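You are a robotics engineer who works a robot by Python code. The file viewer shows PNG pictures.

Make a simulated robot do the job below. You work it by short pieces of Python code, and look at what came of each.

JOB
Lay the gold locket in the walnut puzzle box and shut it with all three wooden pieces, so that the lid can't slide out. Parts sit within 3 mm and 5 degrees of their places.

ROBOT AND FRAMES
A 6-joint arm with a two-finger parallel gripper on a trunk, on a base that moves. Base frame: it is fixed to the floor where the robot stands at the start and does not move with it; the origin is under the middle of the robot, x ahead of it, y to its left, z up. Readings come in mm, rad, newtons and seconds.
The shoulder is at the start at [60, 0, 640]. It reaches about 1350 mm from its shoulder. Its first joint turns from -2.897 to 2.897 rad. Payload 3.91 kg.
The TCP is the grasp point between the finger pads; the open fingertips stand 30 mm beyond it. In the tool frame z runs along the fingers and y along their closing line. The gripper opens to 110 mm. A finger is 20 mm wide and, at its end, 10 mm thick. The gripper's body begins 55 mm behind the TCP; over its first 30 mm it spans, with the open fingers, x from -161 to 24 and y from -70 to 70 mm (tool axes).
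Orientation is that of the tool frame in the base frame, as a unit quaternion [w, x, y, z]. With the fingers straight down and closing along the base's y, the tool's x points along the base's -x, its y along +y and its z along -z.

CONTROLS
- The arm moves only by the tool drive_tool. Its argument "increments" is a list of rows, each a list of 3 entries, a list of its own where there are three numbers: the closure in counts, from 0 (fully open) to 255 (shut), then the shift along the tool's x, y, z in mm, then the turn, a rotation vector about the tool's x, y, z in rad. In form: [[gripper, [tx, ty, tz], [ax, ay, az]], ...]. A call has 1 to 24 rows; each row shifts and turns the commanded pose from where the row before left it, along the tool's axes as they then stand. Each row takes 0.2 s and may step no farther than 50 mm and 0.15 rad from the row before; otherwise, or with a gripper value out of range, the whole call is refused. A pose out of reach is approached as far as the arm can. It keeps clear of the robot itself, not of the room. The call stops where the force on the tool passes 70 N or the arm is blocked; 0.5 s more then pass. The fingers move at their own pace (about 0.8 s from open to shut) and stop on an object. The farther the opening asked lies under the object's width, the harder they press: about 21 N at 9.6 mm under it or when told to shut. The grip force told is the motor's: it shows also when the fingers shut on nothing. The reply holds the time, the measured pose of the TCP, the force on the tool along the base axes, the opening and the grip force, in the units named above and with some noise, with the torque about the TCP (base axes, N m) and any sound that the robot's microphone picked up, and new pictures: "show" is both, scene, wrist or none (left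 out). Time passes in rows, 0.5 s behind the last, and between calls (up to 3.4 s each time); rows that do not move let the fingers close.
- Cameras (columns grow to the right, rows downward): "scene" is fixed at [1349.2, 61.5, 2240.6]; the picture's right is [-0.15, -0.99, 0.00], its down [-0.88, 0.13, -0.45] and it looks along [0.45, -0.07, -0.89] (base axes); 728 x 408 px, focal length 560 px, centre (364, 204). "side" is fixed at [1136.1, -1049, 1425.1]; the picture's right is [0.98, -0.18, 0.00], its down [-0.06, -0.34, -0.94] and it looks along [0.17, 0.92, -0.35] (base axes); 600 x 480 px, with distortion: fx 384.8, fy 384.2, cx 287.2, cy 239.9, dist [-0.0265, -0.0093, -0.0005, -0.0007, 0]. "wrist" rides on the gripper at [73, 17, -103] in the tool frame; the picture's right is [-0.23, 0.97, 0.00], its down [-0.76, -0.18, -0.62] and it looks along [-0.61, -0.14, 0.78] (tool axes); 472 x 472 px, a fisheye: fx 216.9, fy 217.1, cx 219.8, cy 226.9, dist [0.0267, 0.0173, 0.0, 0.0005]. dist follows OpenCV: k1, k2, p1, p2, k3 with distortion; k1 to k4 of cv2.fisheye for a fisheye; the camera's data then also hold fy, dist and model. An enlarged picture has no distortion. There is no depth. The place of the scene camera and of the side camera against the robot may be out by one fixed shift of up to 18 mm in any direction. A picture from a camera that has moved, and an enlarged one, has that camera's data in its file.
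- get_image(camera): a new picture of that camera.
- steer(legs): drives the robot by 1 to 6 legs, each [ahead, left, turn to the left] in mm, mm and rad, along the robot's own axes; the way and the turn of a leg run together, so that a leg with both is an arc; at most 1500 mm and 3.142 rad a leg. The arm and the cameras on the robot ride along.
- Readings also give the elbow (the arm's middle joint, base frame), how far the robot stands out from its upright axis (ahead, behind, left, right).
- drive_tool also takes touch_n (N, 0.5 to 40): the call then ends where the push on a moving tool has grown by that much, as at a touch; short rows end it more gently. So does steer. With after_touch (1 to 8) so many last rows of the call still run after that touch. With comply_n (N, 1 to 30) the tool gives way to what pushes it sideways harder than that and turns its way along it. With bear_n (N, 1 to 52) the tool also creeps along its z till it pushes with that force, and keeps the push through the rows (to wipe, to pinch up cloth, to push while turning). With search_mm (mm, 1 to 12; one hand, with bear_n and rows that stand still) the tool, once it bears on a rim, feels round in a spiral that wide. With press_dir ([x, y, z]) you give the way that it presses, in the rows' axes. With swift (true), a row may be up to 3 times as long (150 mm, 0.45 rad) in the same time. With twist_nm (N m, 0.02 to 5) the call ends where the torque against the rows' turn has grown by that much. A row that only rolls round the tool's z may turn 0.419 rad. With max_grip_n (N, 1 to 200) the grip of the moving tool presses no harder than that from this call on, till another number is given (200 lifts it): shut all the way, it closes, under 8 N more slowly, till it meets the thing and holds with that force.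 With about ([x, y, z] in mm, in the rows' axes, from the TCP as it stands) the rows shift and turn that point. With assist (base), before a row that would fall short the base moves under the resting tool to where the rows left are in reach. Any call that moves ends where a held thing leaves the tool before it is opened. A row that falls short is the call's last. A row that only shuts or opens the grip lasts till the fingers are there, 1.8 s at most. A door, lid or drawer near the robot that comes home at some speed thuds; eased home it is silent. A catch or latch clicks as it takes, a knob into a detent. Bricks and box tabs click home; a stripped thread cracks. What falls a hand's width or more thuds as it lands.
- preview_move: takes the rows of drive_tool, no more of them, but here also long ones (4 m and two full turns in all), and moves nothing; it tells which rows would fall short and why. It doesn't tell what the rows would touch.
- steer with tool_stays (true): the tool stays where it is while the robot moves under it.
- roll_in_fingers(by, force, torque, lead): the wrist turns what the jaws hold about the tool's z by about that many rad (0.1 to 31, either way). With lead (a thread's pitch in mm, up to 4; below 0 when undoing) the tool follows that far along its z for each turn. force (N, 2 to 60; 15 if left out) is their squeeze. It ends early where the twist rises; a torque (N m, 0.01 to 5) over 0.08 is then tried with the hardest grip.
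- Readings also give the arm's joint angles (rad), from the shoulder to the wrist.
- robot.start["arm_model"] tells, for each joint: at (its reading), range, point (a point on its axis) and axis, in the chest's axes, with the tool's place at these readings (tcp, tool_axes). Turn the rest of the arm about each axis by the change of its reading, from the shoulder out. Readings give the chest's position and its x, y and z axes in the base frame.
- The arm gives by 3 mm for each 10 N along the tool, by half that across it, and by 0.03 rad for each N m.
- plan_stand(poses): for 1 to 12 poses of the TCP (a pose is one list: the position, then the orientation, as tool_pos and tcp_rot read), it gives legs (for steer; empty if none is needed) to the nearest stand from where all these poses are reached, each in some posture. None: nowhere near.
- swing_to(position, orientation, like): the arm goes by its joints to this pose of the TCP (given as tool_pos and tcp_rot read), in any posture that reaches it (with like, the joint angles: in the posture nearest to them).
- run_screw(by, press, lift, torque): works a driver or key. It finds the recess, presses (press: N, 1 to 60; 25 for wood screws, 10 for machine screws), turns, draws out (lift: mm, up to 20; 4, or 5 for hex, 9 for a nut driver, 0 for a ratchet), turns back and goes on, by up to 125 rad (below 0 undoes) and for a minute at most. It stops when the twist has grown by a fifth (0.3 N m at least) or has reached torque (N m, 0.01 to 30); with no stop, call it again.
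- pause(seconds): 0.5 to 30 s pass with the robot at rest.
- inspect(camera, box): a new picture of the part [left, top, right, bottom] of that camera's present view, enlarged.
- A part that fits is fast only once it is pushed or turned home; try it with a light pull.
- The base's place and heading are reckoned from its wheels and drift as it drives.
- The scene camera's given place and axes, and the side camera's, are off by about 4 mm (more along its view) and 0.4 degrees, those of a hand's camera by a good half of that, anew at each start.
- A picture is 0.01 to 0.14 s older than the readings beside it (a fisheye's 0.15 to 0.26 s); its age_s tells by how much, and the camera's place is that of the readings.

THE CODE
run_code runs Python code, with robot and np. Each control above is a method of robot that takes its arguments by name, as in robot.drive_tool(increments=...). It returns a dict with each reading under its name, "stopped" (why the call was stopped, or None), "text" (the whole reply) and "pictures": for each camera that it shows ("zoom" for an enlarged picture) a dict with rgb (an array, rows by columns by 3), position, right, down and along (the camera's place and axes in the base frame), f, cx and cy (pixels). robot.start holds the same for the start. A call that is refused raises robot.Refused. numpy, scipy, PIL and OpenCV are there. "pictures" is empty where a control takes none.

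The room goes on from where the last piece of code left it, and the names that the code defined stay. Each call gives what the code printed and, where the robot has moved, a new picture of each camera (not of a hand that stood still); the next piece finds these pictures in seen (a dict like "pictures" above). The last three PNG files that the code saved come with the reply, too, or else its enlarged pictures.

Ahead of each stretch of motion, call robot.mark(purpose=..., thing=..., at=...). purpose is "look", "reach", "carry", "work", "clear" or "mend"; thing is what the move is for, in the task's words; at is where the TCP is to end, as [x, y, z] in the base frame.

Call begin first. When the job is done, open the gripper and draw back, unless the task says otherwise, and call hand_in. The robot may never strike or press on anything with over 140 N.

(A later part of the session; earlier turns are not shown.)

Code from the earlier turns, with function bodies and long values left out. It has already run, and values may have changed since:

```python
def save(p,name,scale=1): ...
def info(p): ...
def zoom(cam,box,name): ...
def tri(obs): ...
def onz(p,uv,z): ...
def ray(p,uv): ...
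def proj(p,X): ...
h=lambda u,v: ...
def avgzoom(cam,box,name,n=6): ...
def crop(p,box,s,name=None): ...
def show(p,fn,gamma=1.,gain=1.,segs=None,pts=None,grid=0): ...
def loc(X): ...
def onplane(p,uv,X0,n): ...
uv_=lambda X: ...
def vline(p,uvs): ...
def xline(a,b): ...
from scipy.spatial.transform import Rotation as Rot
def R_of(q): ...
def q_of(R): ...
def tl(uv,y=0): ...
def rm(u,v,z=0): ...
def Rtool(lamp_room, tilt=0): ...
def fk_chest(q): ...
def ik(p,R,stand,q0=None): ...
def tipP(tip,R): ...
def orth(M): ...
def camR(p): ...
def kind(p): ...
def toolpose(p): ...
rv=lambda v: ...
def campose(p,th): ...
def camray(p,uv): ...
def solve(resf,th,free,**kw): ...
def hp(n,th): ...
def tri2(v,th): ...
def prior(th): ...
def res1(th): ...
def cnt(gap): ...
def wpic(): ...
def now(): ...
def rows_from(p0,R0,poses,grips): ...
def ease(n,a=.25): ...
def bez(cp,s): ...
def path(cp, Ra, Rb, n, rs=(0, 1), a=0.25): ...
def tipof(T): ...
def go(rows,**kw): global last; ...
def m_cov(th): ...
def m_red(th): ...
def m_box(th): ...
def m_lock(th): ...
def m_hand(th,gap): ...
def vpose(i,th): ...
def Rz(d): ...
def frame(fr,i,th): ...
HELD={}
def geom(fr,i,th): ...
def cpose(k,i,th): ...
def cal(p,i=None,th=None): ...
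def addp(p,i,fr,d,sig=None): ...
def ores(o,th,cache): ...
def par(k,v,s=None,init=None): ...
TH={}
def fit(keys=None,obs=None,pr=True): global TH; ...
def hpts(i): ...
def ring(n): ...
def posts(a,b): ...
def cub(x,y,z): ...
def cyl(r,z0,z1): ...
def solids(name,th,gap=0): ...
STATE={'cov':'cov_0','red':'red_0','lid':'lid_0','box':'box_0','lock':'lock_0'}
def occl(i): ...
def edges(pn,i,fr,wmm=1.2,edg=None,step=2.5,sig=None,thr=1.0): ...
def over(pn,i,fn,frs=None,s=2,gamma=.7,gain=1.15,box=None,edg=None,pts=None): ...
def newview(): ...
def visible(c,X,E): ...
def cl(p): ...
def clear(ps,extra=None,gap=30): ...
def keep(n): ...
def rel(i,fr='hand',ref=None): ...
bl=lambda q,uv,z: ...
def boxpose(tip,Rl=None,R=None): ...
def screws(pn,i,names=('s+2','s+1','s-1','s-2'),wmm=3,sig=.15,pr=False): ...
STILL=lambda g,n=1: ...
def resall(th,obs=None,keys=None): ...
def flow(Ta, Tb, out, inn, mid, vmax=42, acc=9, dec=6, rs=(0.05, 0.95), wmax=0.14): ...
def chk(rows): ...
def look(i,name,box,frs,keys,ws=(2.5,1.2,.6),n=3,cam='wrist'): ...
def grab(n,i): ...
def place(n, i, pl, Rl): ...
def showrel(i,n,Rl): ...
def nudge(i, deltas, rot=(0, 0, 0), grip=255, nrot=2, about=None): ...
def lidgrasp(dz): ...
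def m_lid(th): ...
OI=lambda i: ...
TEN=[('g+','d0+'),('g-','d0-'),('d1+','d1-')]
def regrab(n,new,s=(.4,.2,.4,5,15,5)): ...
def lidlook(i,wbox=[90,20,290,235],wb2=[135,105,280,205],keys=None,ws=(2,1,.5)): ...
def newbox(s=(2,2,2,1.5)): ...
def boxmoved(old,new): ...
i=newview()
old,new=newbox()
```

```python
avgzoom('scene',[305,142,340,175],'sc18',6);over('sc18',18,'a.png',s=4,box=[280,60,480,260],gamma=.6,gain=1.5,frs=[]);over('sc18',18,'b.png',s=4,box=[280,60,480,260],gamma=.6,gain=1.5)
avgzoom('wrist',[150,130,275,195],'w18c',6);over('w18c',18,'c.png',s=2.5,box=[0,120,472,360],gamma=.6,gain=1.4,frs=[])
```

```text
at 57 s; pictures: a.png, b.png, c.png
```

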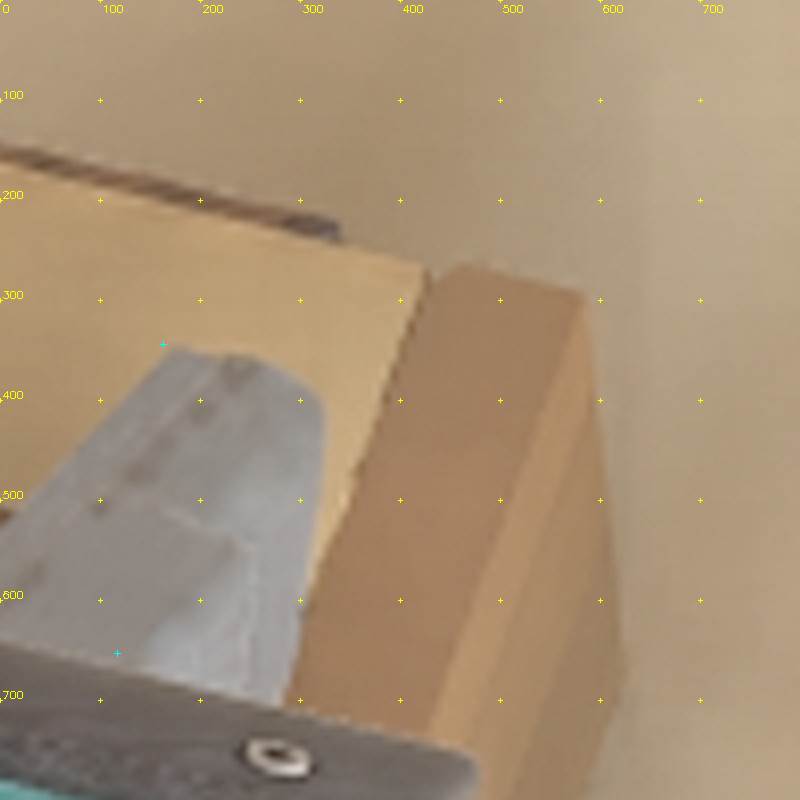

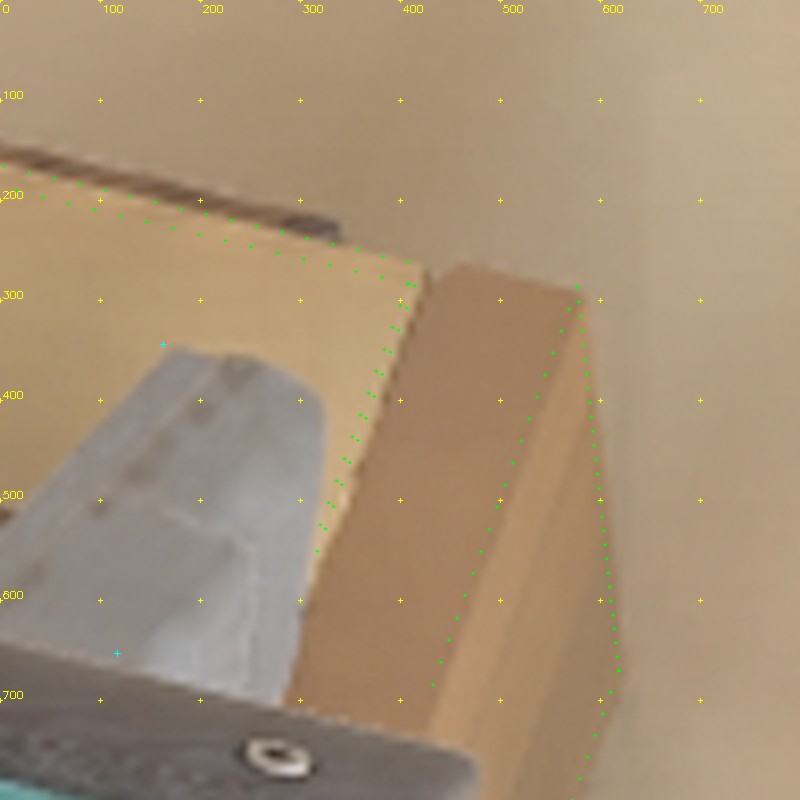

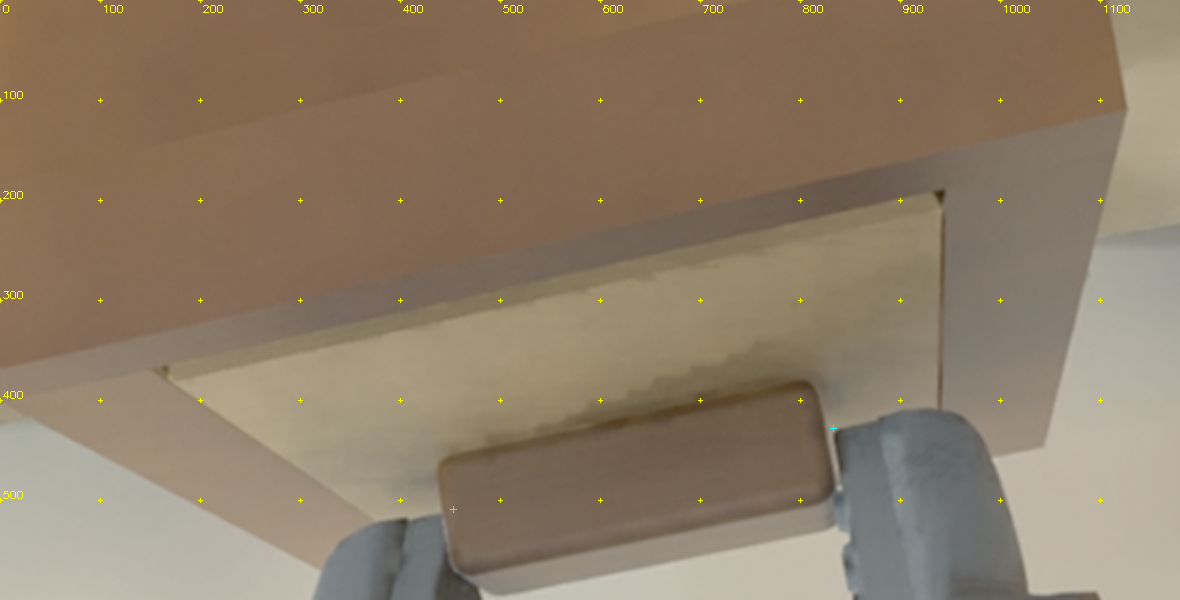

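```python
show(crop('sc_red',[130,30,290,350],3),'a.png',.55,1.5)
edges('sc18',18,'box_6',.8,[('t--','t+-'),('r--','r+-'),('t+-','b+-')]);fit(['v18','box_6'],OI(18),pr=False)
Tc=vpose(18,TH);pr_,Rr=frame('red_0',0,TH);turn=TH['box_6'][3]+90-TH['red_0'][3];print(turn)
Rg=Rtool(136-turn,-12)
def redgrasp(dz,p=None,R=None):
    R=Rg if R is None else R
    return (pr_ if p is None else p)+[0,0,43.1+dz]-R@[-3,0,30],R
pb,Rb=frame('box_6',0,TH);clear([redgrasp(2.7+z,pb+Rb@[44.2,0,0],Rtool(136,-12)) for z in(0,50)],gap=20);print()
Tg=redgrasp(2.7+6)
ps=flow(Tc,Tg,[0,0,10],[0,0,8],[tipof(Tc)+[0,0,55],tipof(Tg)+[0,0,50]],rs=(.02,.96))
g=[cnt(38)]*6+[cnt(28)]*(len(ps)-6)
clear(ps,gap=38);rows=rows_from(*Tc,ps,g);chk(rows);print(robot.preview_move(increments=rows)['text'])
```

```text
62.178645853853126
lamp window wall 137 back wall 29 sill 305 counter 112 red 232 whitetray 182 box 84
cam window wall 34 back wall 202 sill 170 counter 183 red 253 whitetray 336 box 142
body window wall 31 back wall 98 sill 180 counter 124 red 189 whitetray 242 box 80
wrist window wall 50 back wall 80 sill 232 counter 229 red 255 whitetray 279 box 188
fing window wall 59 back wall 146 sill 202 counter 44 red 217 whitetray 281 box 1

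lamp window wall 96 back wall 144 sill 204 counter 122 red 119 whitetray 112 box 99
cam window wall 264 back wall 172 sill 255 counter 69 red 97 whitetray 89 box 103
body window wall 154 back wall 130 sill 165 counter 91 red 85 whitetray 89 box 62
wrist window wall 203 back wall 145 sill 217 counter 137 red 122 whitetray 113 box 167
fing window wall 105 back wall 152 sill 166 counter 50 red 0 whitetray 58 box 7
18 rows [ 5. 12. 21. 24. 17. 17. 16. 16. 16. 15. 15. 15. 15. 20. 18. 14.  8.  3.] 0.133
every row is in reach
at 57 s; pictures: scene, wrist, side, a.png
```

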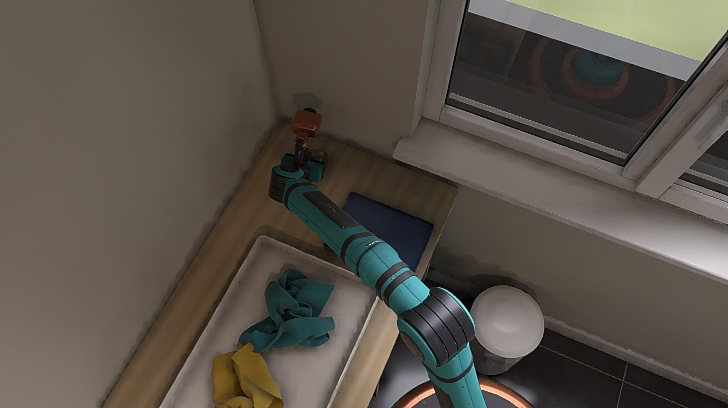

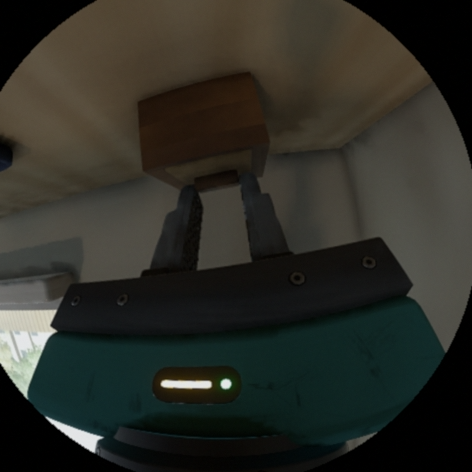

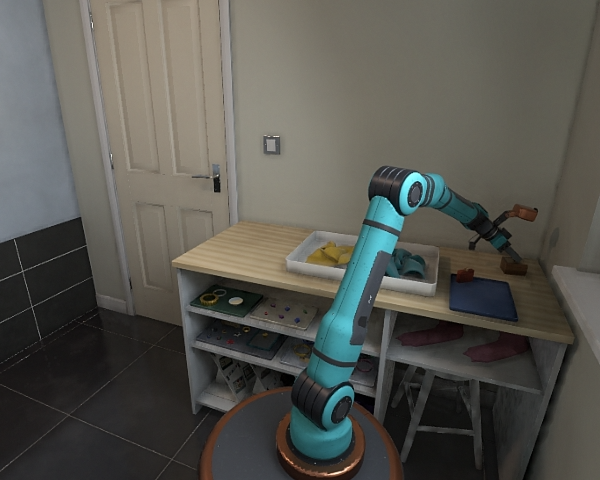

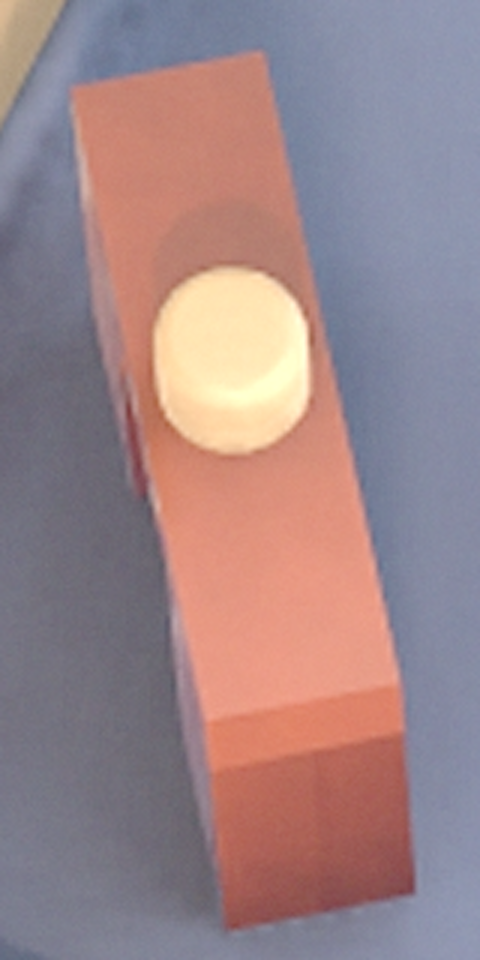

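```python
robot.mark(purpose='clear',thing='sliding lid (wooden piece)',at=[float(x) for x in Tc[0]])
last=robot.drive_tool(increments=STILL(cnt(38)));print(last['finger_gap'],last['contact_force'])
assert last['finger_gap']>33
robot.mark(purpose='reach',thing='red end piece (wooden piece)',at=[float(x) for x in redgrasp(2.7)[0]])
T=go(rows+STILL(cnt(28),2));i=newview()
old,new=newbox();e=TH[new];par('lid_1',np.r_[e[:3]+Rz(e[3])@[2.4,0,33],e[3]],[1,1,.3,.7]);STATE['lid']='lid_1'
look(i,'w19',[160,105,290,235],['red_0'],['v19'],n=4)
avgzoom('side',[440,220,500,288],'sd19',3);screws('sd19',i,pr=True);fit(['v19'],OI(19));print(rel(19,ref='red_0'))
over('w19',i,'a.png',gamma=.6,gain=1.3)
avgzoom('scene',[293,142,335,184],'sc19',6);avgzoom('side',[495,250,535,282],'sd19b',6)
over('sc19',i,'b.png',s=2.5,box=[200,40,520,390],gamma=.6,gain=1.4);over('sd19b',i,'c.png',s=2,box=[50,80,530,400],gamma=.6,gain=1.4)
```

```text
38.3 [-0.1, 0.1, -0.2]
t: 61.8
tool_pos: [1982.3, 47.9, 886.6]
tcp_rot: [-0.098, -0.347, 0.932, -0.038]
contact_force: [-0.1, -1.0, 0.0]
mean force: [-0.29, -0.35, -0.19]
torque: [0.02, -0.01, 0.02]
finger_gap: 28.3
gripper_force: 0.1
joint angles: [-0.384, 0.182, 0.0, 1.702, -0.056, 1.456, -0.239]
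elbow: [1528.0, -164.2, 1213.7]
joints allow a turn about the tool's z of: [3.142, -2.618]
robot x, y, heading: [1330.4, -237.0, 0.077]
stands out: [828.0, 305.0, 364.0, 305.0]
chest position: [1395.8, -230.1, 639.1]
chest axes: [[0.9969, 0.0792, -0.0037], [-0.0792, 0.9969, -0.0011], [0.0036, 0.0014, 1.0]]
tip [1976.158   45.332  857.335]
w19 [('red_0', 88, 0.041)]
s+2 [-0.039  0.428] 101.57249051942344
s+1 [-0.102  0.434] 121.37437561624095
s-1 [-0.045  0.534] 101.3307686808591
s-2 [-0.18   0.535] 113.79379578547264
v19 [ 0.19  0.34 -0.33  0.48 -0.94 -1.5 ] +- [0.09 0.09 0.12 1.32 1.17 1.39]
cost 17.940396075977883 118
[('w19', 'red_0', 0.09), ('sd19', 'hand', 0.04)]
(array([-1.513, -1.648, 52.748]), array([[-0.783, -0.6  , -0.165],
       [-0.587,  0.8  , -0.127],
       [ 0.208, -0.003, -0.978]]))
at 62 s; pictures: scene, wrist, side, a.png, b.png, c.png
```

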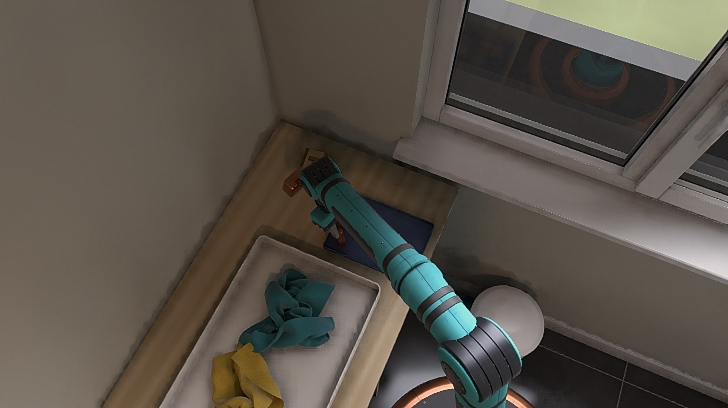

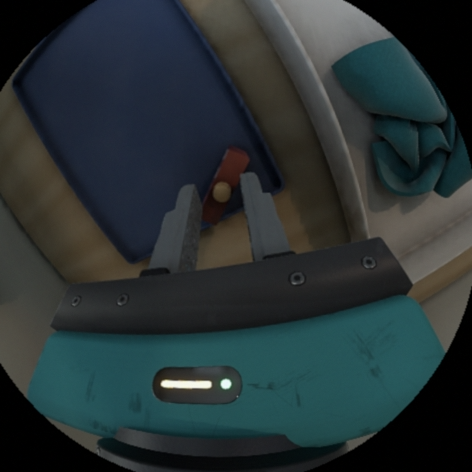

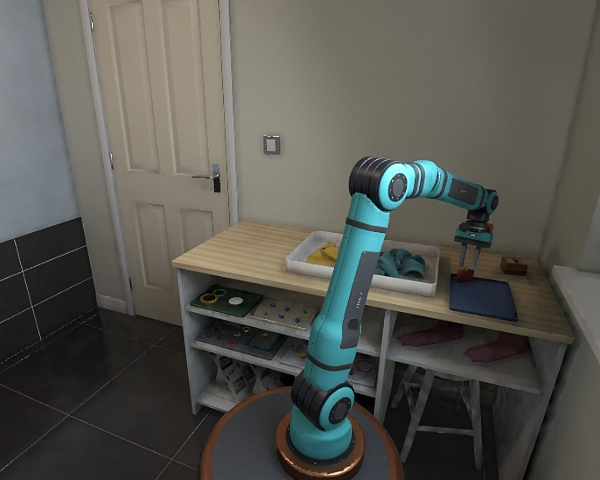

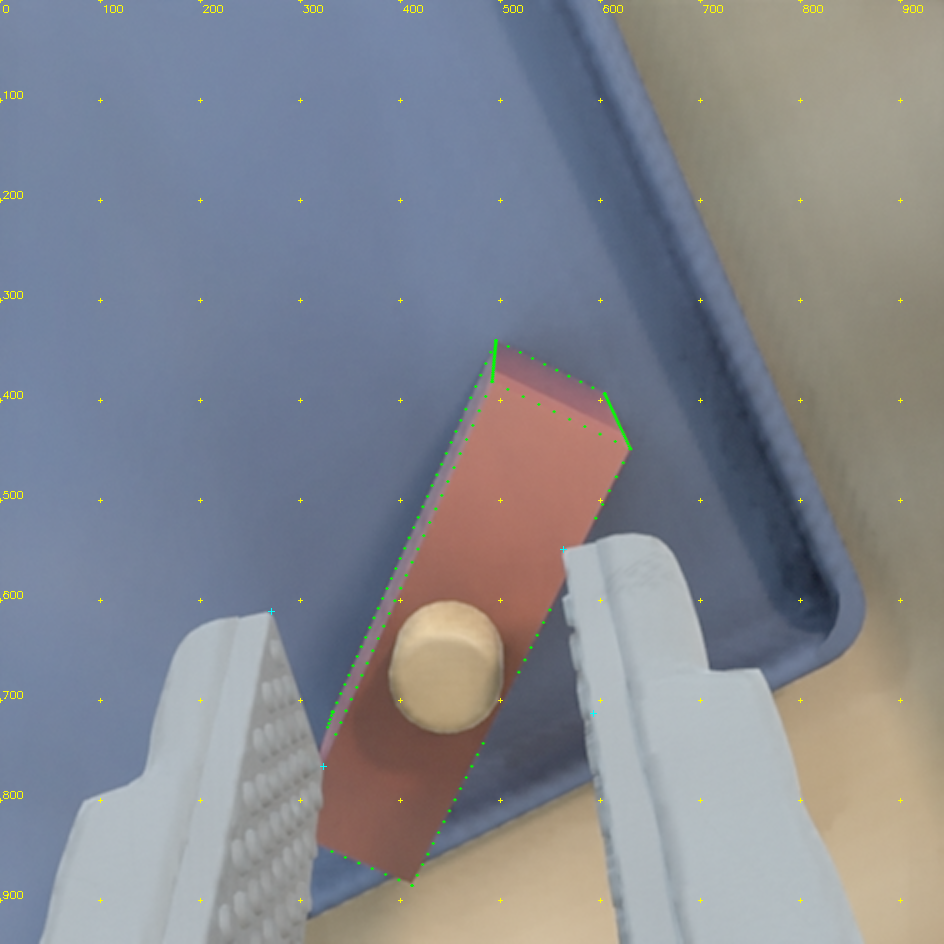

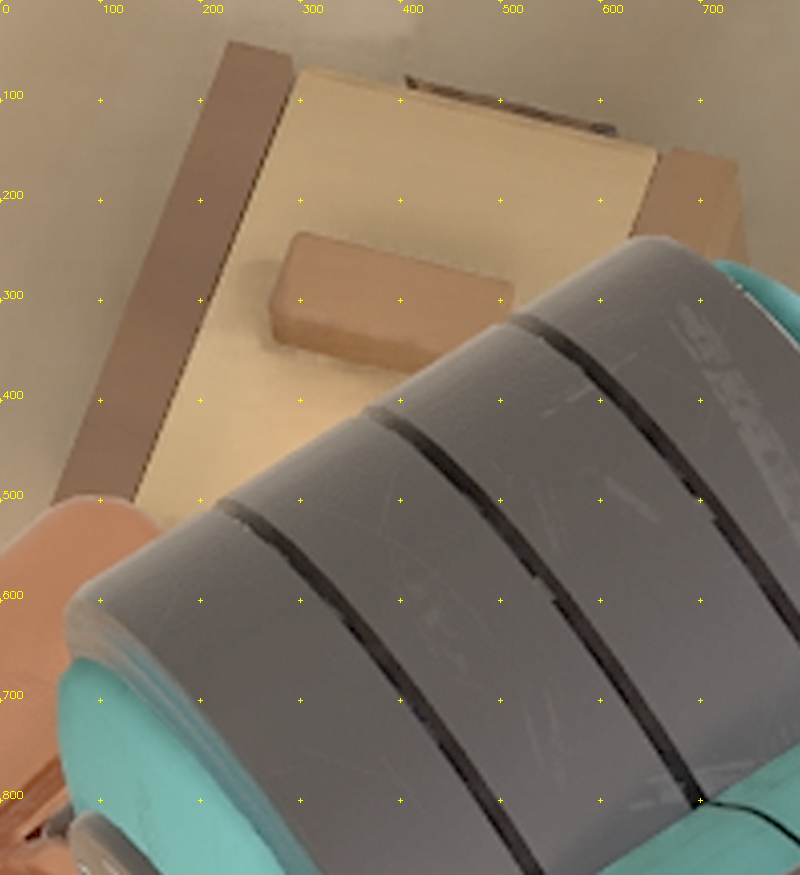

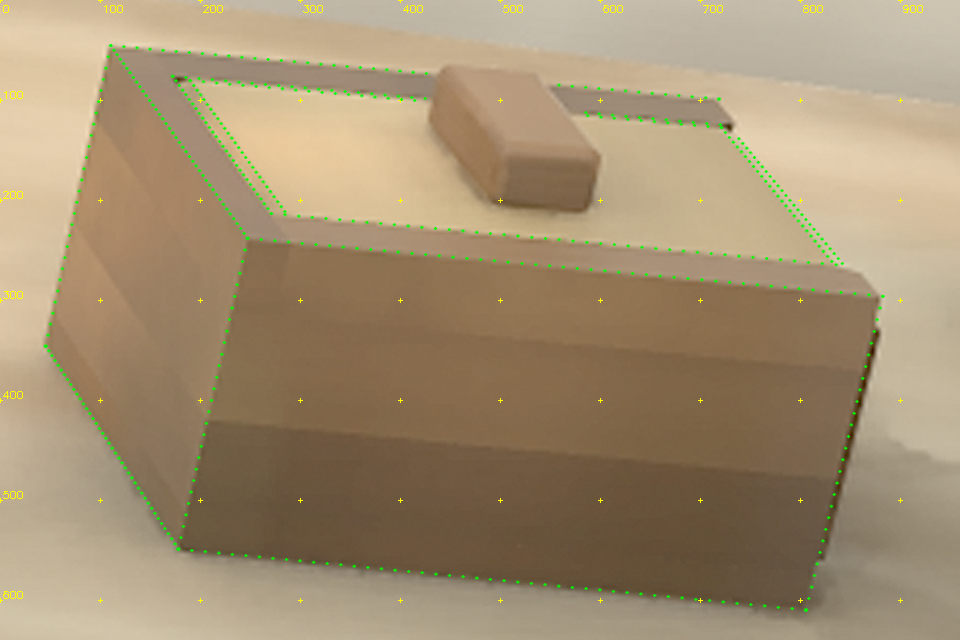

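```python
addp(keep('sc19'),19,'box_7',{'t++':(229,40),'t+-':(738,160),'r+-':(658,162),'r++':(293,71)},.3)
for w in(1,.6): edges('sd19b',19,'box_7',w,step=4);fit(['box_7'],OI(19),pr=False)
boxmoved('box_6','box_7');e=TH['box_7'];par('lid_1',np.r_[e[:3]+Rz(e[3])@[2.4,0,33],e[3]],[1,1,.3,.7])
Tc=vpose(19,TH)
ps=[(Tc[0]+Rr@np.array([-.4,.1,-6.2])*f,Tc[1]) for f in(.6,1)]
T=go(rows_from(*Tc,ps,[cnt(24),cnt(21)])+STILL(cnt(21))+STILL(255),max_grip_n=16);i=newview()
grab('red',i)
look(i,'w20',[170,120,280,230],['red_h'],['red_h'],n=4,ws=(1.5,.8,.5))
avgzoom('side',[440,220,500,288],'sd20',3);screws('sd20',i,pr=True);fit(['v20','red_h'],OI(20),pr=False);edges('sd20',i,'red_h',1.);fit(['v20','red_h'],OI(20))
p,R=frame('red_h',i,TH);print('moved',Rr.T@(p-pr_),Rot.from_matrix(Rr.T@R).as_rotvec())
over('w20',i,'a.png',gamma=.6,gain=1.3);over('sd20',i,'b.png',s=2.5,box=[100,230,420,479])
Tc=vpose(20,TH);Tg=place('red',20,[45.5,0,48],Rz(90));print(np.degrees(Rot.from_matrix(Tg[1]@Tc[1].T).as_rotvec()))
RH=np.array([TH['red_h'][:3]+HELD['red_h']@v for k,v in m_red(TH).items()])
ps=flow(Tc,Tg,[0,0,18],[0,0,8],[tipof(Tc)+[0,0,95],tipof(Tg)+[0,0,45]],rs=(.08,.8));clear(ps,RH,12)
rows=rows_from(*Tc,ps,[255]*len(ps));chk(rows)
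```

```text
box moved [-0.046 -0.14  -0.114] 0.18720567988196635
t: 63.4
tool_pos: [1979.4, 49.6, 879.8]
tcp_rot: [-0.1, -0.348, 0.932, -0.039]
contact_force: [-0.5, 0.6, 0.7]
mean force: [-0.14, -0.04, 0.24]
torque: [0.03, 0.08, 0.02]
finger_gap: 10.8
gripper_force: 14.1
joint angles: [-0.384, 0.187, 0.0, 1.709, -0.058, 1.45, -0.237]
elbow: [1532.0, -160.5, 1212.6]
joints allow a turn about the tool's z of: [3.142, -2.618]
robot x, y, heading: [1330.4, -237.0, 0.077]
stands out: [828.0, 305.0, 365.0, 305.0]
chest position: [1395.8, -230.1, 639.1]
chest axes: [[0.9969, 0.0792, -0.0036], [-0.0792, 0.9969, -0.0011], [0.0035, 0.0014, 1.0]]
tip [1976.104   45.629  850.463]
in hand if unmoved [-12.92   -1.045  74.538]
w20 [('red_h', 66, 0.037)]
s+2 [ 1.487 -0.342] 122.15613210639353
s+1 [ 1.465 -0.404] 123.39304769798022
s-1 [ 1.407 -0.298] 110.34504887231788
s-2 [ 1.324 -0.271] 136.31658699300903
v20 [ 0.86 -0.75  0.53 -0.84  1.45 -0.76] +- [0.47 0.62 0.28 1.78 1.48 2.03]
red_h [-12.23   0.12  75.09  -6.55   8.11  -2.1 ] +- [0.09 0.07 0.16 1.94 2.24 2.11]
cost 28.19743367058584 214
[('w20', 'red_h', 0.08), ('sd20', 'hand', 0.05), ('sd20', 'red_h', 0.21)]
moved [-0.647 -0.407  0.142] [-0.007  0.01  -0.003]
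[ 0.605 -0.202 62.53 ]
lamp window wall 137 back wall 30 sill 226 counter 120 red 119 whitetray 111 box 98
cam window wall 32 back wall 202 sill 187 counter 193 red 139 whitetray 143 box 189
body window wall 31 back wall 98 sill 166 counter 133 red 84 whitetray 88 box 128
wrist window wall 49 back wall 81 sill 217 counter 238 red 193 whitetray 197 box 216
fing window wall 60 back wall 149 sill 169 counter 53 red 0 whitetray 70 box 49
held window wall 68 back wall 147 sill 159 counter 9 red 0 whitetray 62 box 4
17 rows [ 5. 14. 22. 30. 25. 22. 22. 22. 22. 22. 23. 31. 26. 20. 14.  9.  3.] 0.137
at 63 s; pictures: scene, wrist, side, a.png, b.png
```

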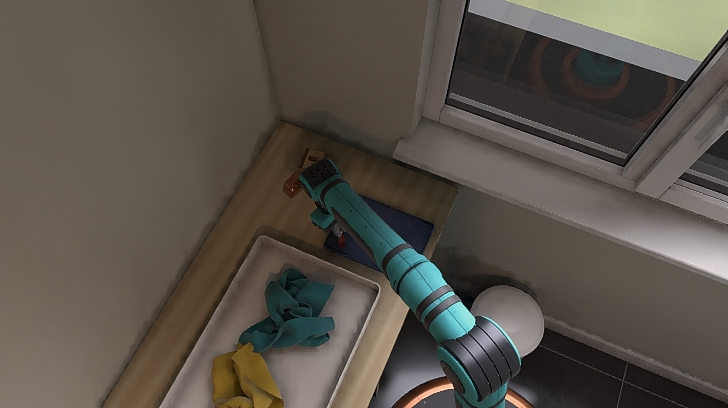

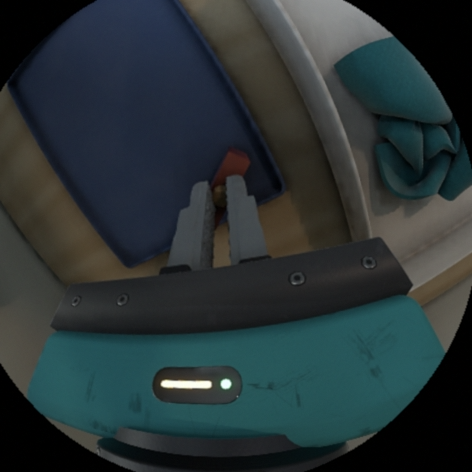

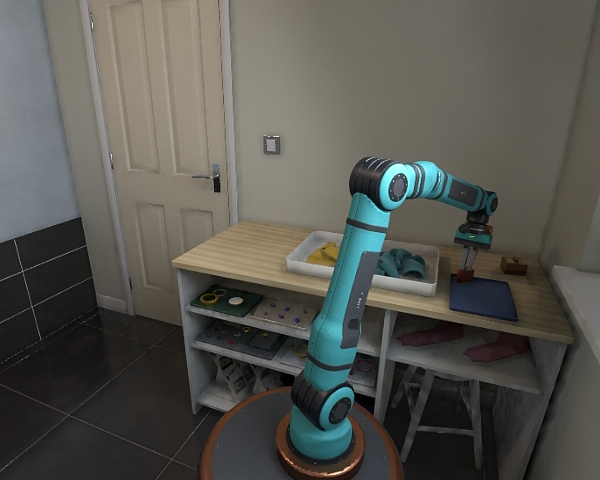

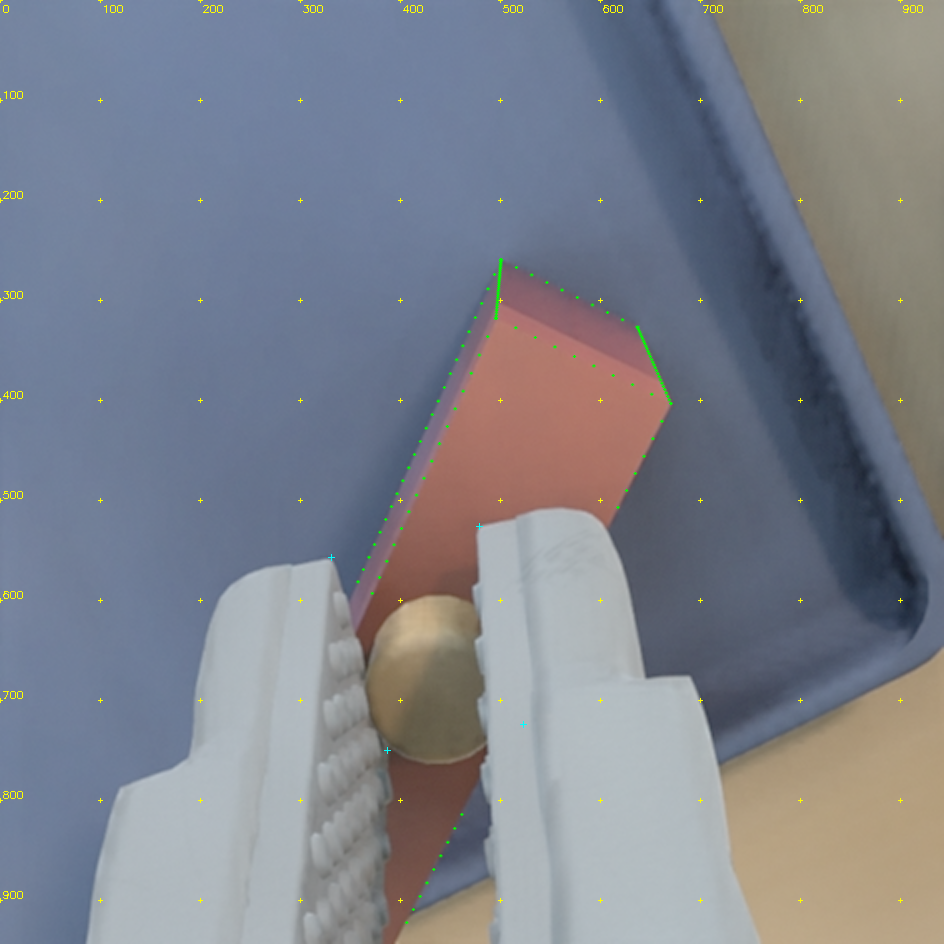

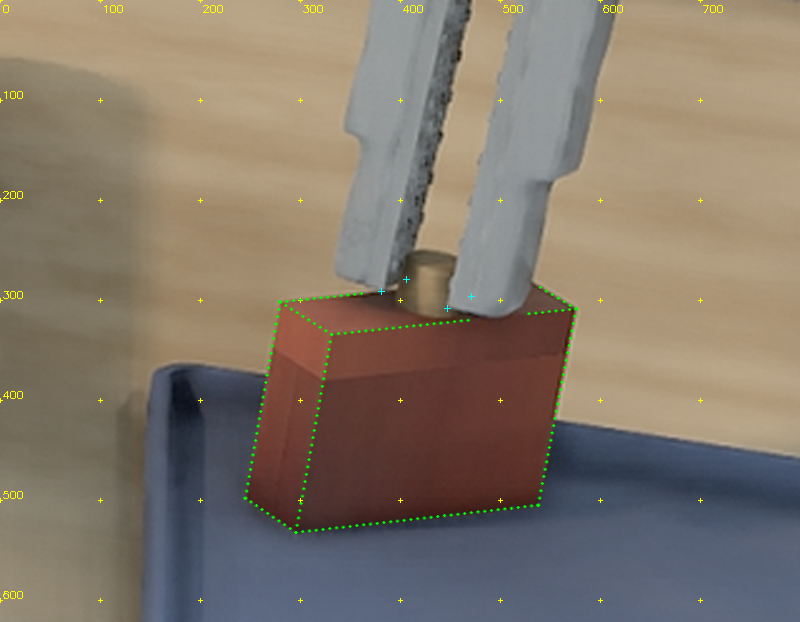

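```python
robot.mark(purpose='carry',thing='red end piece (wooden piece)',at=[float(x) for x in place('red',20,[44.1,0,0],Rz(90))[0]])
T=go(rows+STILL(255,2));i=newview()
regrab('red','red_h2',(.6,.3,.4,15,15,10))
avgzoom('wrist',[150,95,320,235],'w21',5);avgzoom('side',[492,208,562,280],'sd21',4);avgzoom('side',[497,243,543,280],'sd21b',6);avgzoom('scene',[285,120,345,184],'sc21',5)
over('w21',i,'a.png',s=2.5,gamma=.6,gain=1.3,edg=TEN);over('sd21b',i,'b.png',s=2,gamma=.6,gain=1.4);over('sc21',i,'c.png',s=2.5,box=[200,0,540,408],gamma=.6,gain=1.4)
```

```text
t: 67.2
tool_pos: [2252.6, 79.5, 925.0]
tcp_rot: [0.059, 0.78, -0.618, 0.083]
contact_force: [1.1, 0.6, -0.6]
mean force: [0.12, 0.0, -0.47]
torque: [-0.03, 0.01, 0.0]
finger_gap: 10.8
gripper_force: 14.4
joint angles: [-0.314, 0.579, 0.0, 1.037, -0.204, 1.543, -1.4]
elbow: [1731.8, -89.9, 1111.4]
joints allow a turn about the tool's z of: [4.363, -1.571]
robot x, y, heading: [1330.4, -237.0, 0.077]
stands out: [998.0, 304.0, 420.0, 305.0]
chest position: [1396.2, -230.0, 638.9]
chest axes: [[0.9968, 0.0792, -0.0055], [-0.0792, 0.9969, -0.0014], [0.0053, 0.0019, 1.0]]
tip [2255.828   74.122  895.396]
at 67 s; pictures: scene, wrist, side, a.png, b.png, c.png
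```

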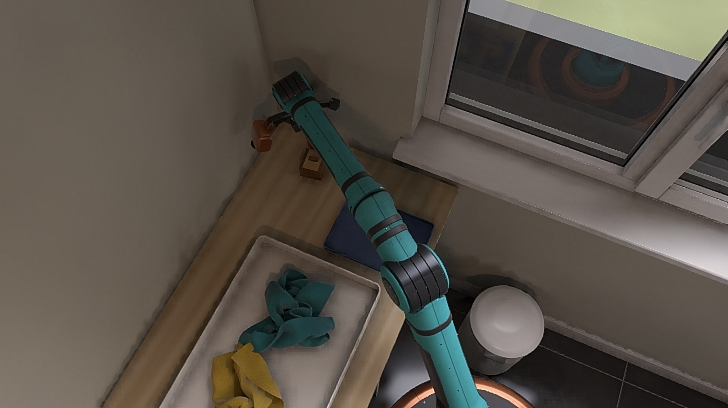

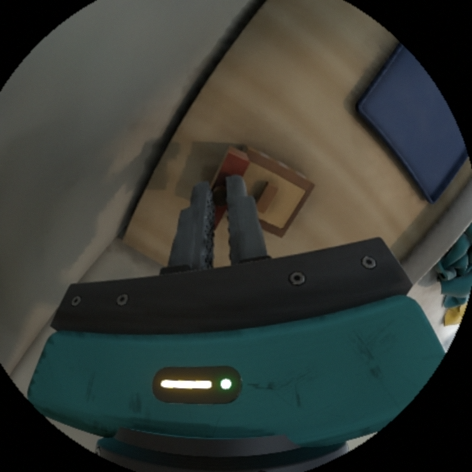

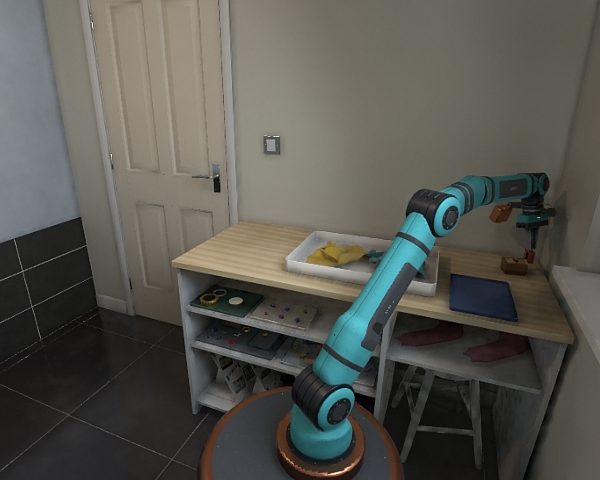

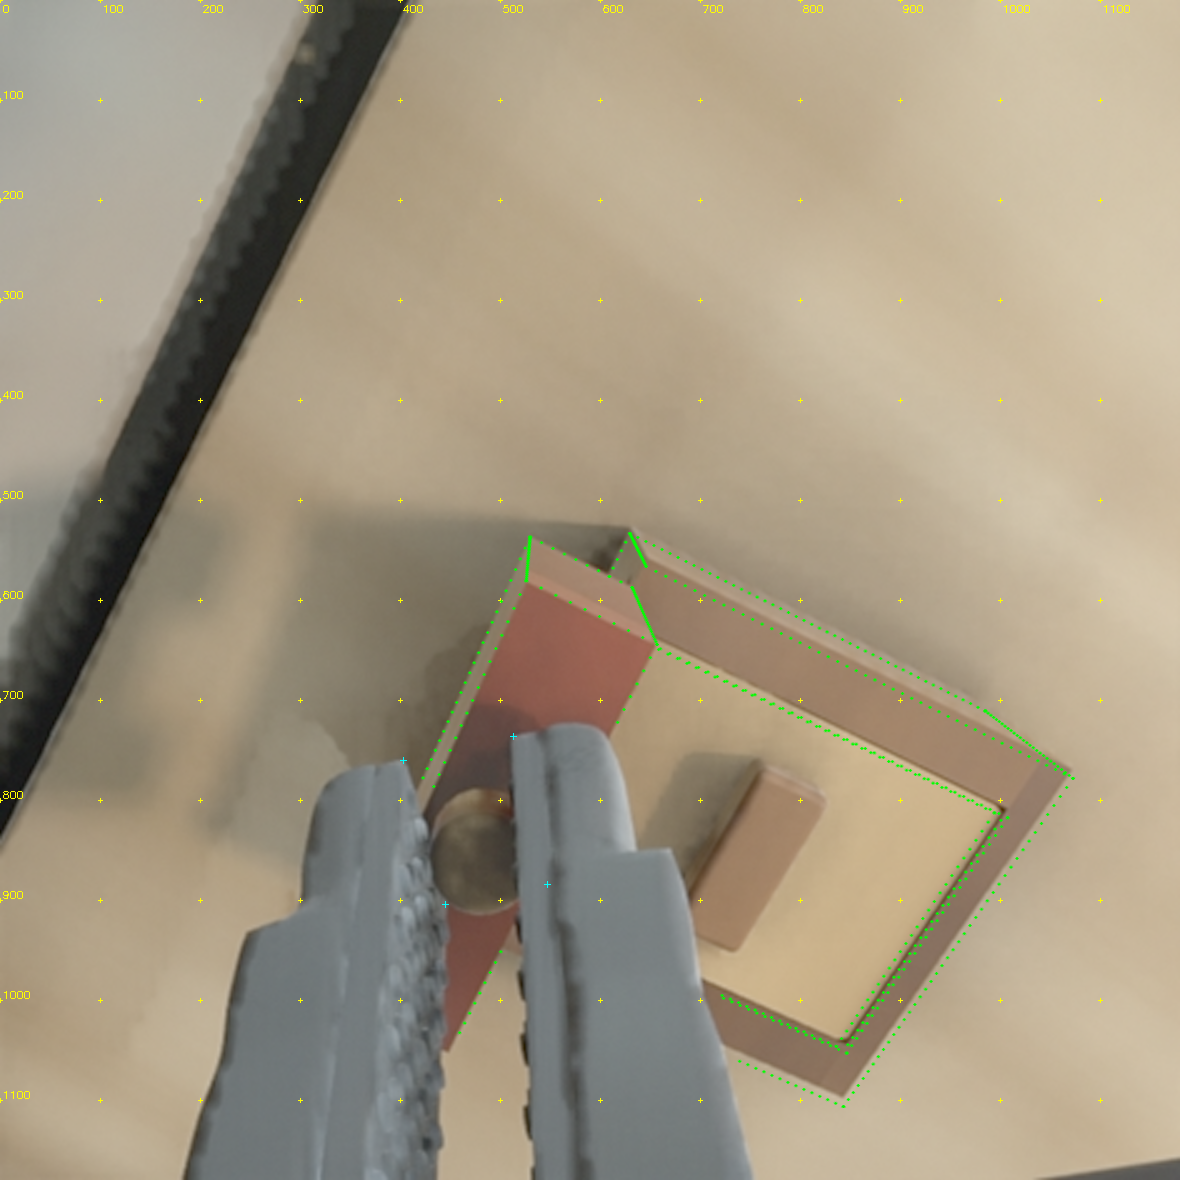

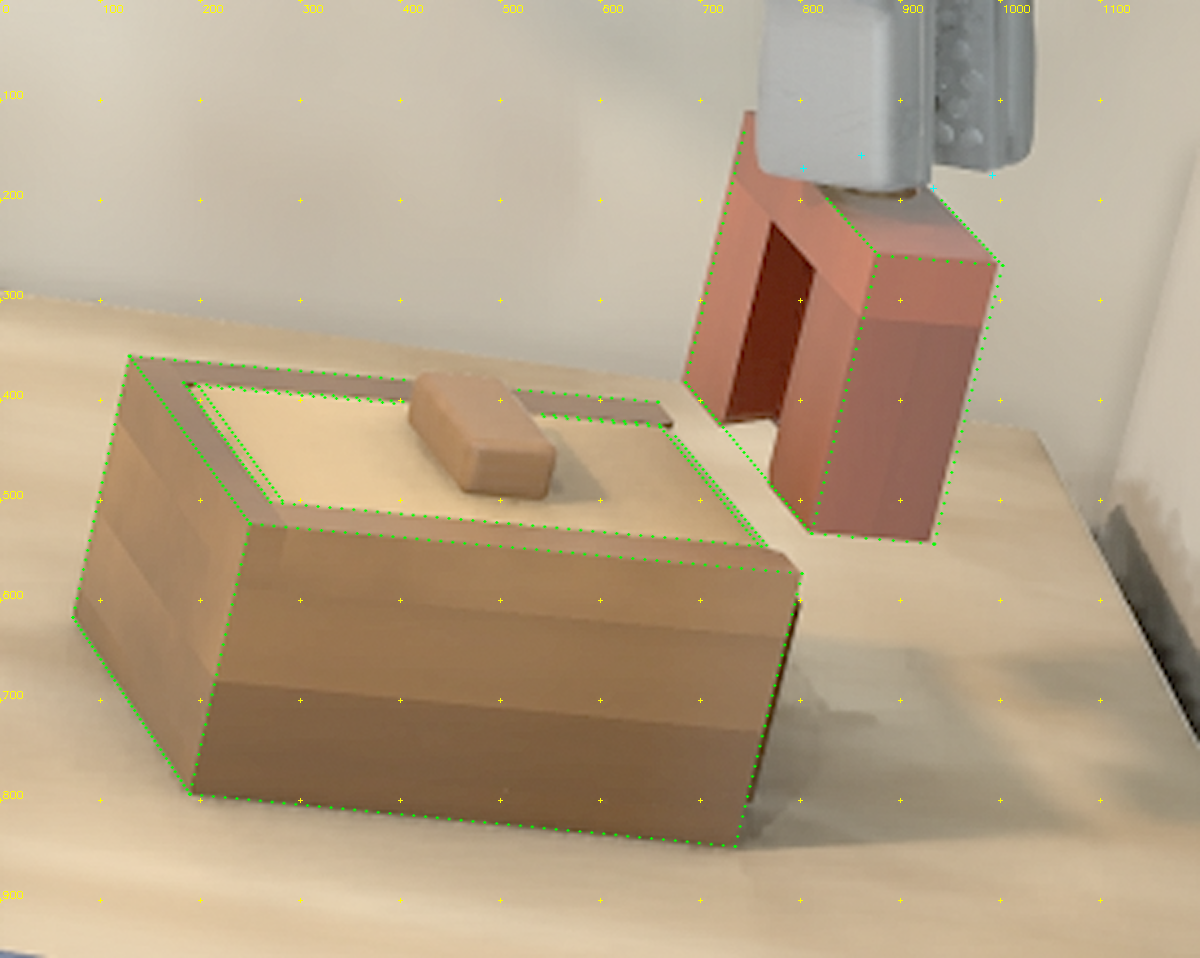

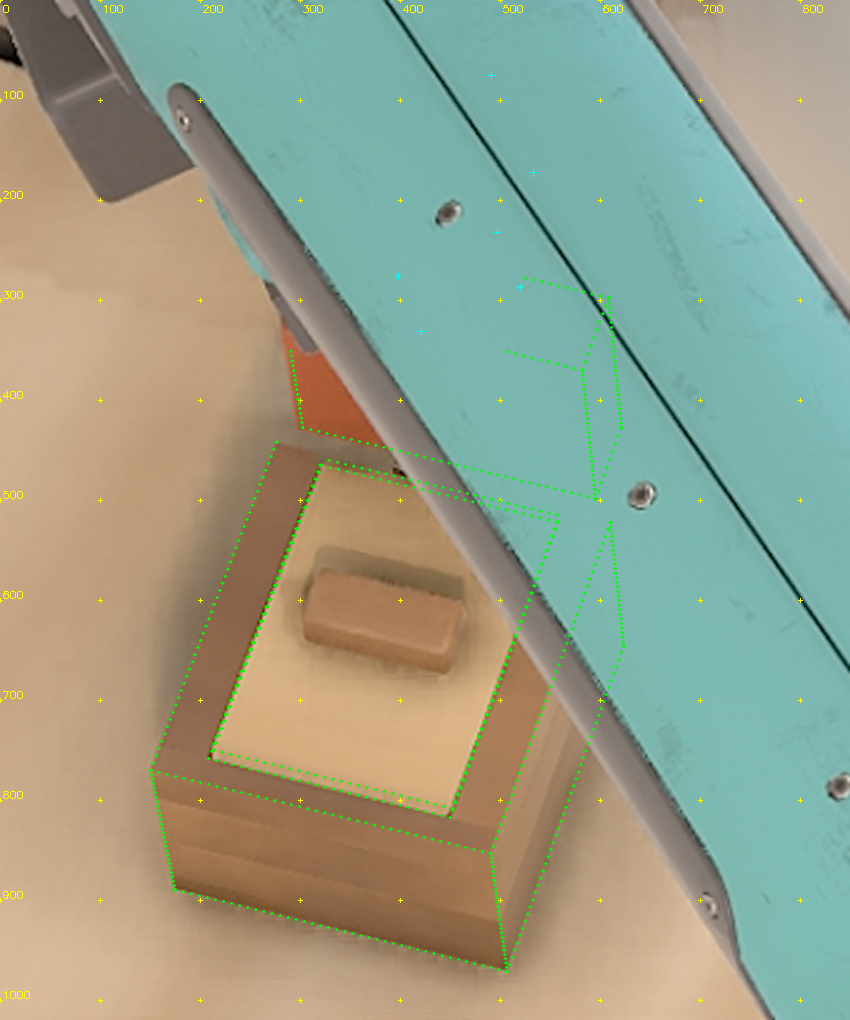

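```python
i=21;K=['v21','red_h2','box_7']
addp(keep('w21'),i,'box_7',{'t--':(1072,770),'t-+':(843,1097),'b+-':(629,526)},.25)
addp('w21k',i,'red_h2',{'t++':(448,1051)},.2)
addp(keep('sc21'),i,'red_h2',{'b++':(296,427)},.25)
fit(K,OI(21),pr=False)
BTOP=[('t--','t-+'),('t--','t+-'),('t-+','t++'),('b--','b+-'),('t+-','b+-'),('t--','b--'),('b--','b-+'),('t-+','b-+')]
SCB=[('t--','t-+'),('t-+','t++'),('b--','b-+'),('t-+','b-+'),('t--','b--')]
for w in(1.2,.8,.5):
    edges('w21',i,'box_7',w,BTOP+[('r--','r+-'),('r-+','r++')],step=3);edges('w21',i,'red_h2',min(w,.6),step=3);edges('sd21b',i,'box_7',w,BTOP,step=3);edges('sd21b',i,'red_h2',w,step=3);edges('sc21',i,'box_7',w,SCB,step=3);edges('sc21',i,'red_h2',w+.3,[('c++','b++')],step=3)
    fit(K,OI(21),pr=w<.6)
showrel(i,'red',Rz(90))
p,R=frame('red_h2',i,TH);q=cal(keep('sd21b'),i)
print('slot mouth',[R.T@(onplane(q,uv,p+R[:,1]*7.89,R[:,1])-p) for uv in[(772,221),(816,269),(722,425),(769,482)]])
print('slot back',[R.T@(onplane(q,uv,p,R[:,2])-p) for uv in[(722,425),(769,417),(777,421)]])
print('seam',R.T@(onplane(q,(899,420),p-R[:,0]*27.9,R[:,0])-p))
over('w21',i,'a.png',s=4,box=[130,190,450,460],gamma=.6,gain=1.3)
```

```text
v21 [ 0.45  0.76  0.86  2.88  3.37 -1.35] +- [0.14 0.12 0.19 1.16 1.54 1.18]
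red_h2 [-12.45   0.13  75.98  -7.4   12.67  -1.81] +- [0.1  0.06 0.19 1.8  2.45 1.75]
box_7 [2214.25   96.    799.92  -23.8 ] +- [0.06 0.05 0.04 0.06]
cost 57.62248358030185 568
[('w21k', 'box_7', 0.06), ('w21k', 'red_h2', 0.17), ('sc21k', 'red_h2', 0.08), ('w21', 'box_7', 0.16), ('w21', 'red_h2', 0.11), ('sd21b', 'box_7', 0.13), ('sd21b', 'red_h2', 0.1), ('sc21', 'box_7', 0.14), ('sc21', 'red_h2', 0.1)]
red in box frame [44.62  -0.229 48.558] rot err mrad [ 2.294 -1.992 -0.771]
slot mouth [array([ 9.156,  7.89 , 33.024]), array([-9.861,  7.89 , 33.167]), array([9.58 , 7.89 , 0.483]), array([-11.36 ,   7.89 ,   0.363])]
slot back [array([10.833,  7.426,  0.   ]), array([15.751, -0.255,  0.   ]), array([14.398, -0.911,  0.   ])]
seam [-27.9    -0.345  18.006]
at 67 s; pictures: a.png
```

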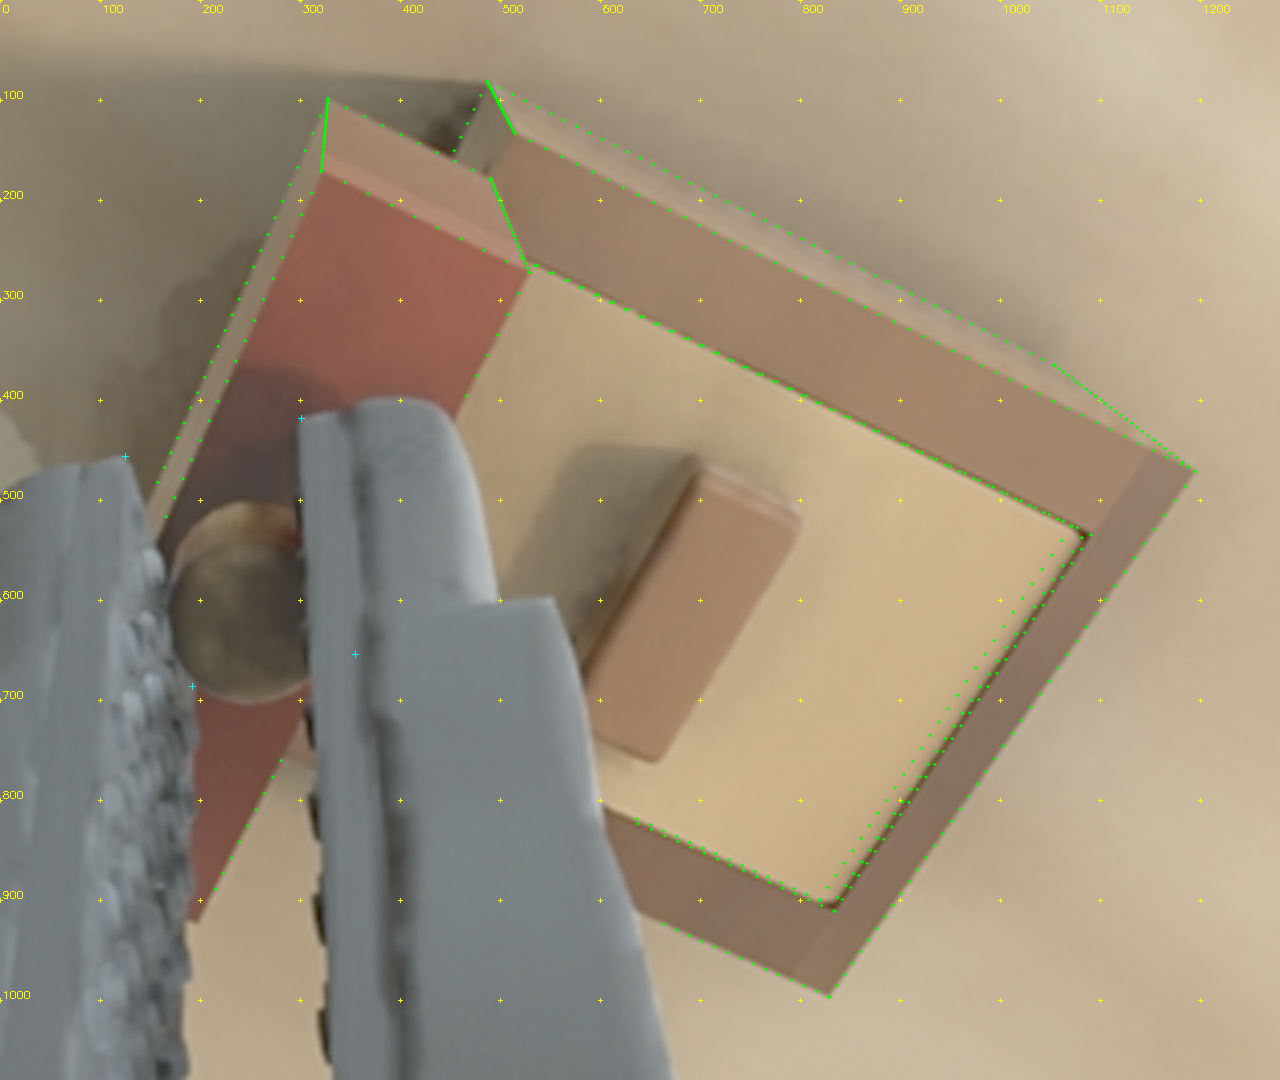

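```python
T=go(nudge(21,[[.2,.3,-z] for z in(1.2,3,5,7.5,10,12,13.2)],about='red')+STILL(255,2),touch_n=3);i=newview()
def redlook(i,keys=[],ws=(2,1.2,.8,.5)):
    K=['v%d'%i]+keys;b=STATE['box'];r_=STATE['red'];w_,s_,c_='w%d'%i,'sd%d'%i,'sc%d'%i
    avgzoom('wrist',[165,100,350,260],w_,5);avgzoom('side',[497,243,543,280],s_,5);avgzoom('scene',[285,120,345,184],c_,4)
    for w in ws:
        edges(w_,i,b,w,BTOP,step=3);edges(w_,i,r_,.5,step=3);edges(s_,i,b,w,BTOP,step=3);edges(s_,i,r_,w,step=3);edges(c_,i,b,w,SCB,step=3);fit(K,OI(i),pr=False)
    showrel(i,'red',Rz(90));print([(o['pic'],o['fr'],float(np.median(np.abs(ores(o,TH,{}))).round(2))) for o in OI(i)])
    over(w_,i,'a.png',s=2.5,box=[40,130,472,472],gamma=.6,gain=1.3);over(s_,i,'b.png',s=1.8,gamma=.6,gain=1.4)
redlook(i)
```

```text
t: 69.2
tool_pos: [2254.4, 80.1, 910.9]
tcp_rot: [0.059, 0.78, -0.618, 0.083]
contact_force: [0.2, 0.2, -0.4]
mean force: [0.34, 0.32, -0.78]
torque: [0.01, 0.0, 0.01]
finger_gap: 10.8
gripper_force: 14.3
joint angles: [-0.314, 0.579, 0.0, 1.063, -0.204, 1.517, -1.396]
elbow: [1728.1, -89.4, 1113.4]
joints allow a turn about the tool's z of: [4.363, -1.571]
robot x, y, heading: [1330.4, -237.0, 0.077]
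stands out: [999.0, 304.0, 419.0, 305.0]
chest position: [1396.2, -230.0, 638.9]
chest axes: [[0.9968, 0.0792, -0.0054], [-0.0792, 0.9969, -0.0015], [0.0053, 0.0019, 1.0]]
tip [2255.412   74.37   882.013]
red in box frame [45.356 -0.882 34.125] rot err mrad [-0.858 -7.446 -0.7  ]
[('w22', 'box_7', 0.05), ('w22', 'red_h2', 0.04), ('sd22', 'box_7', 0.06), ('sd22', 'red_h2', 0.09), ('sc22', 'box_7', 0.08)]
at 69 s; pictures: scene, wrist, side, a.png, b.png
```

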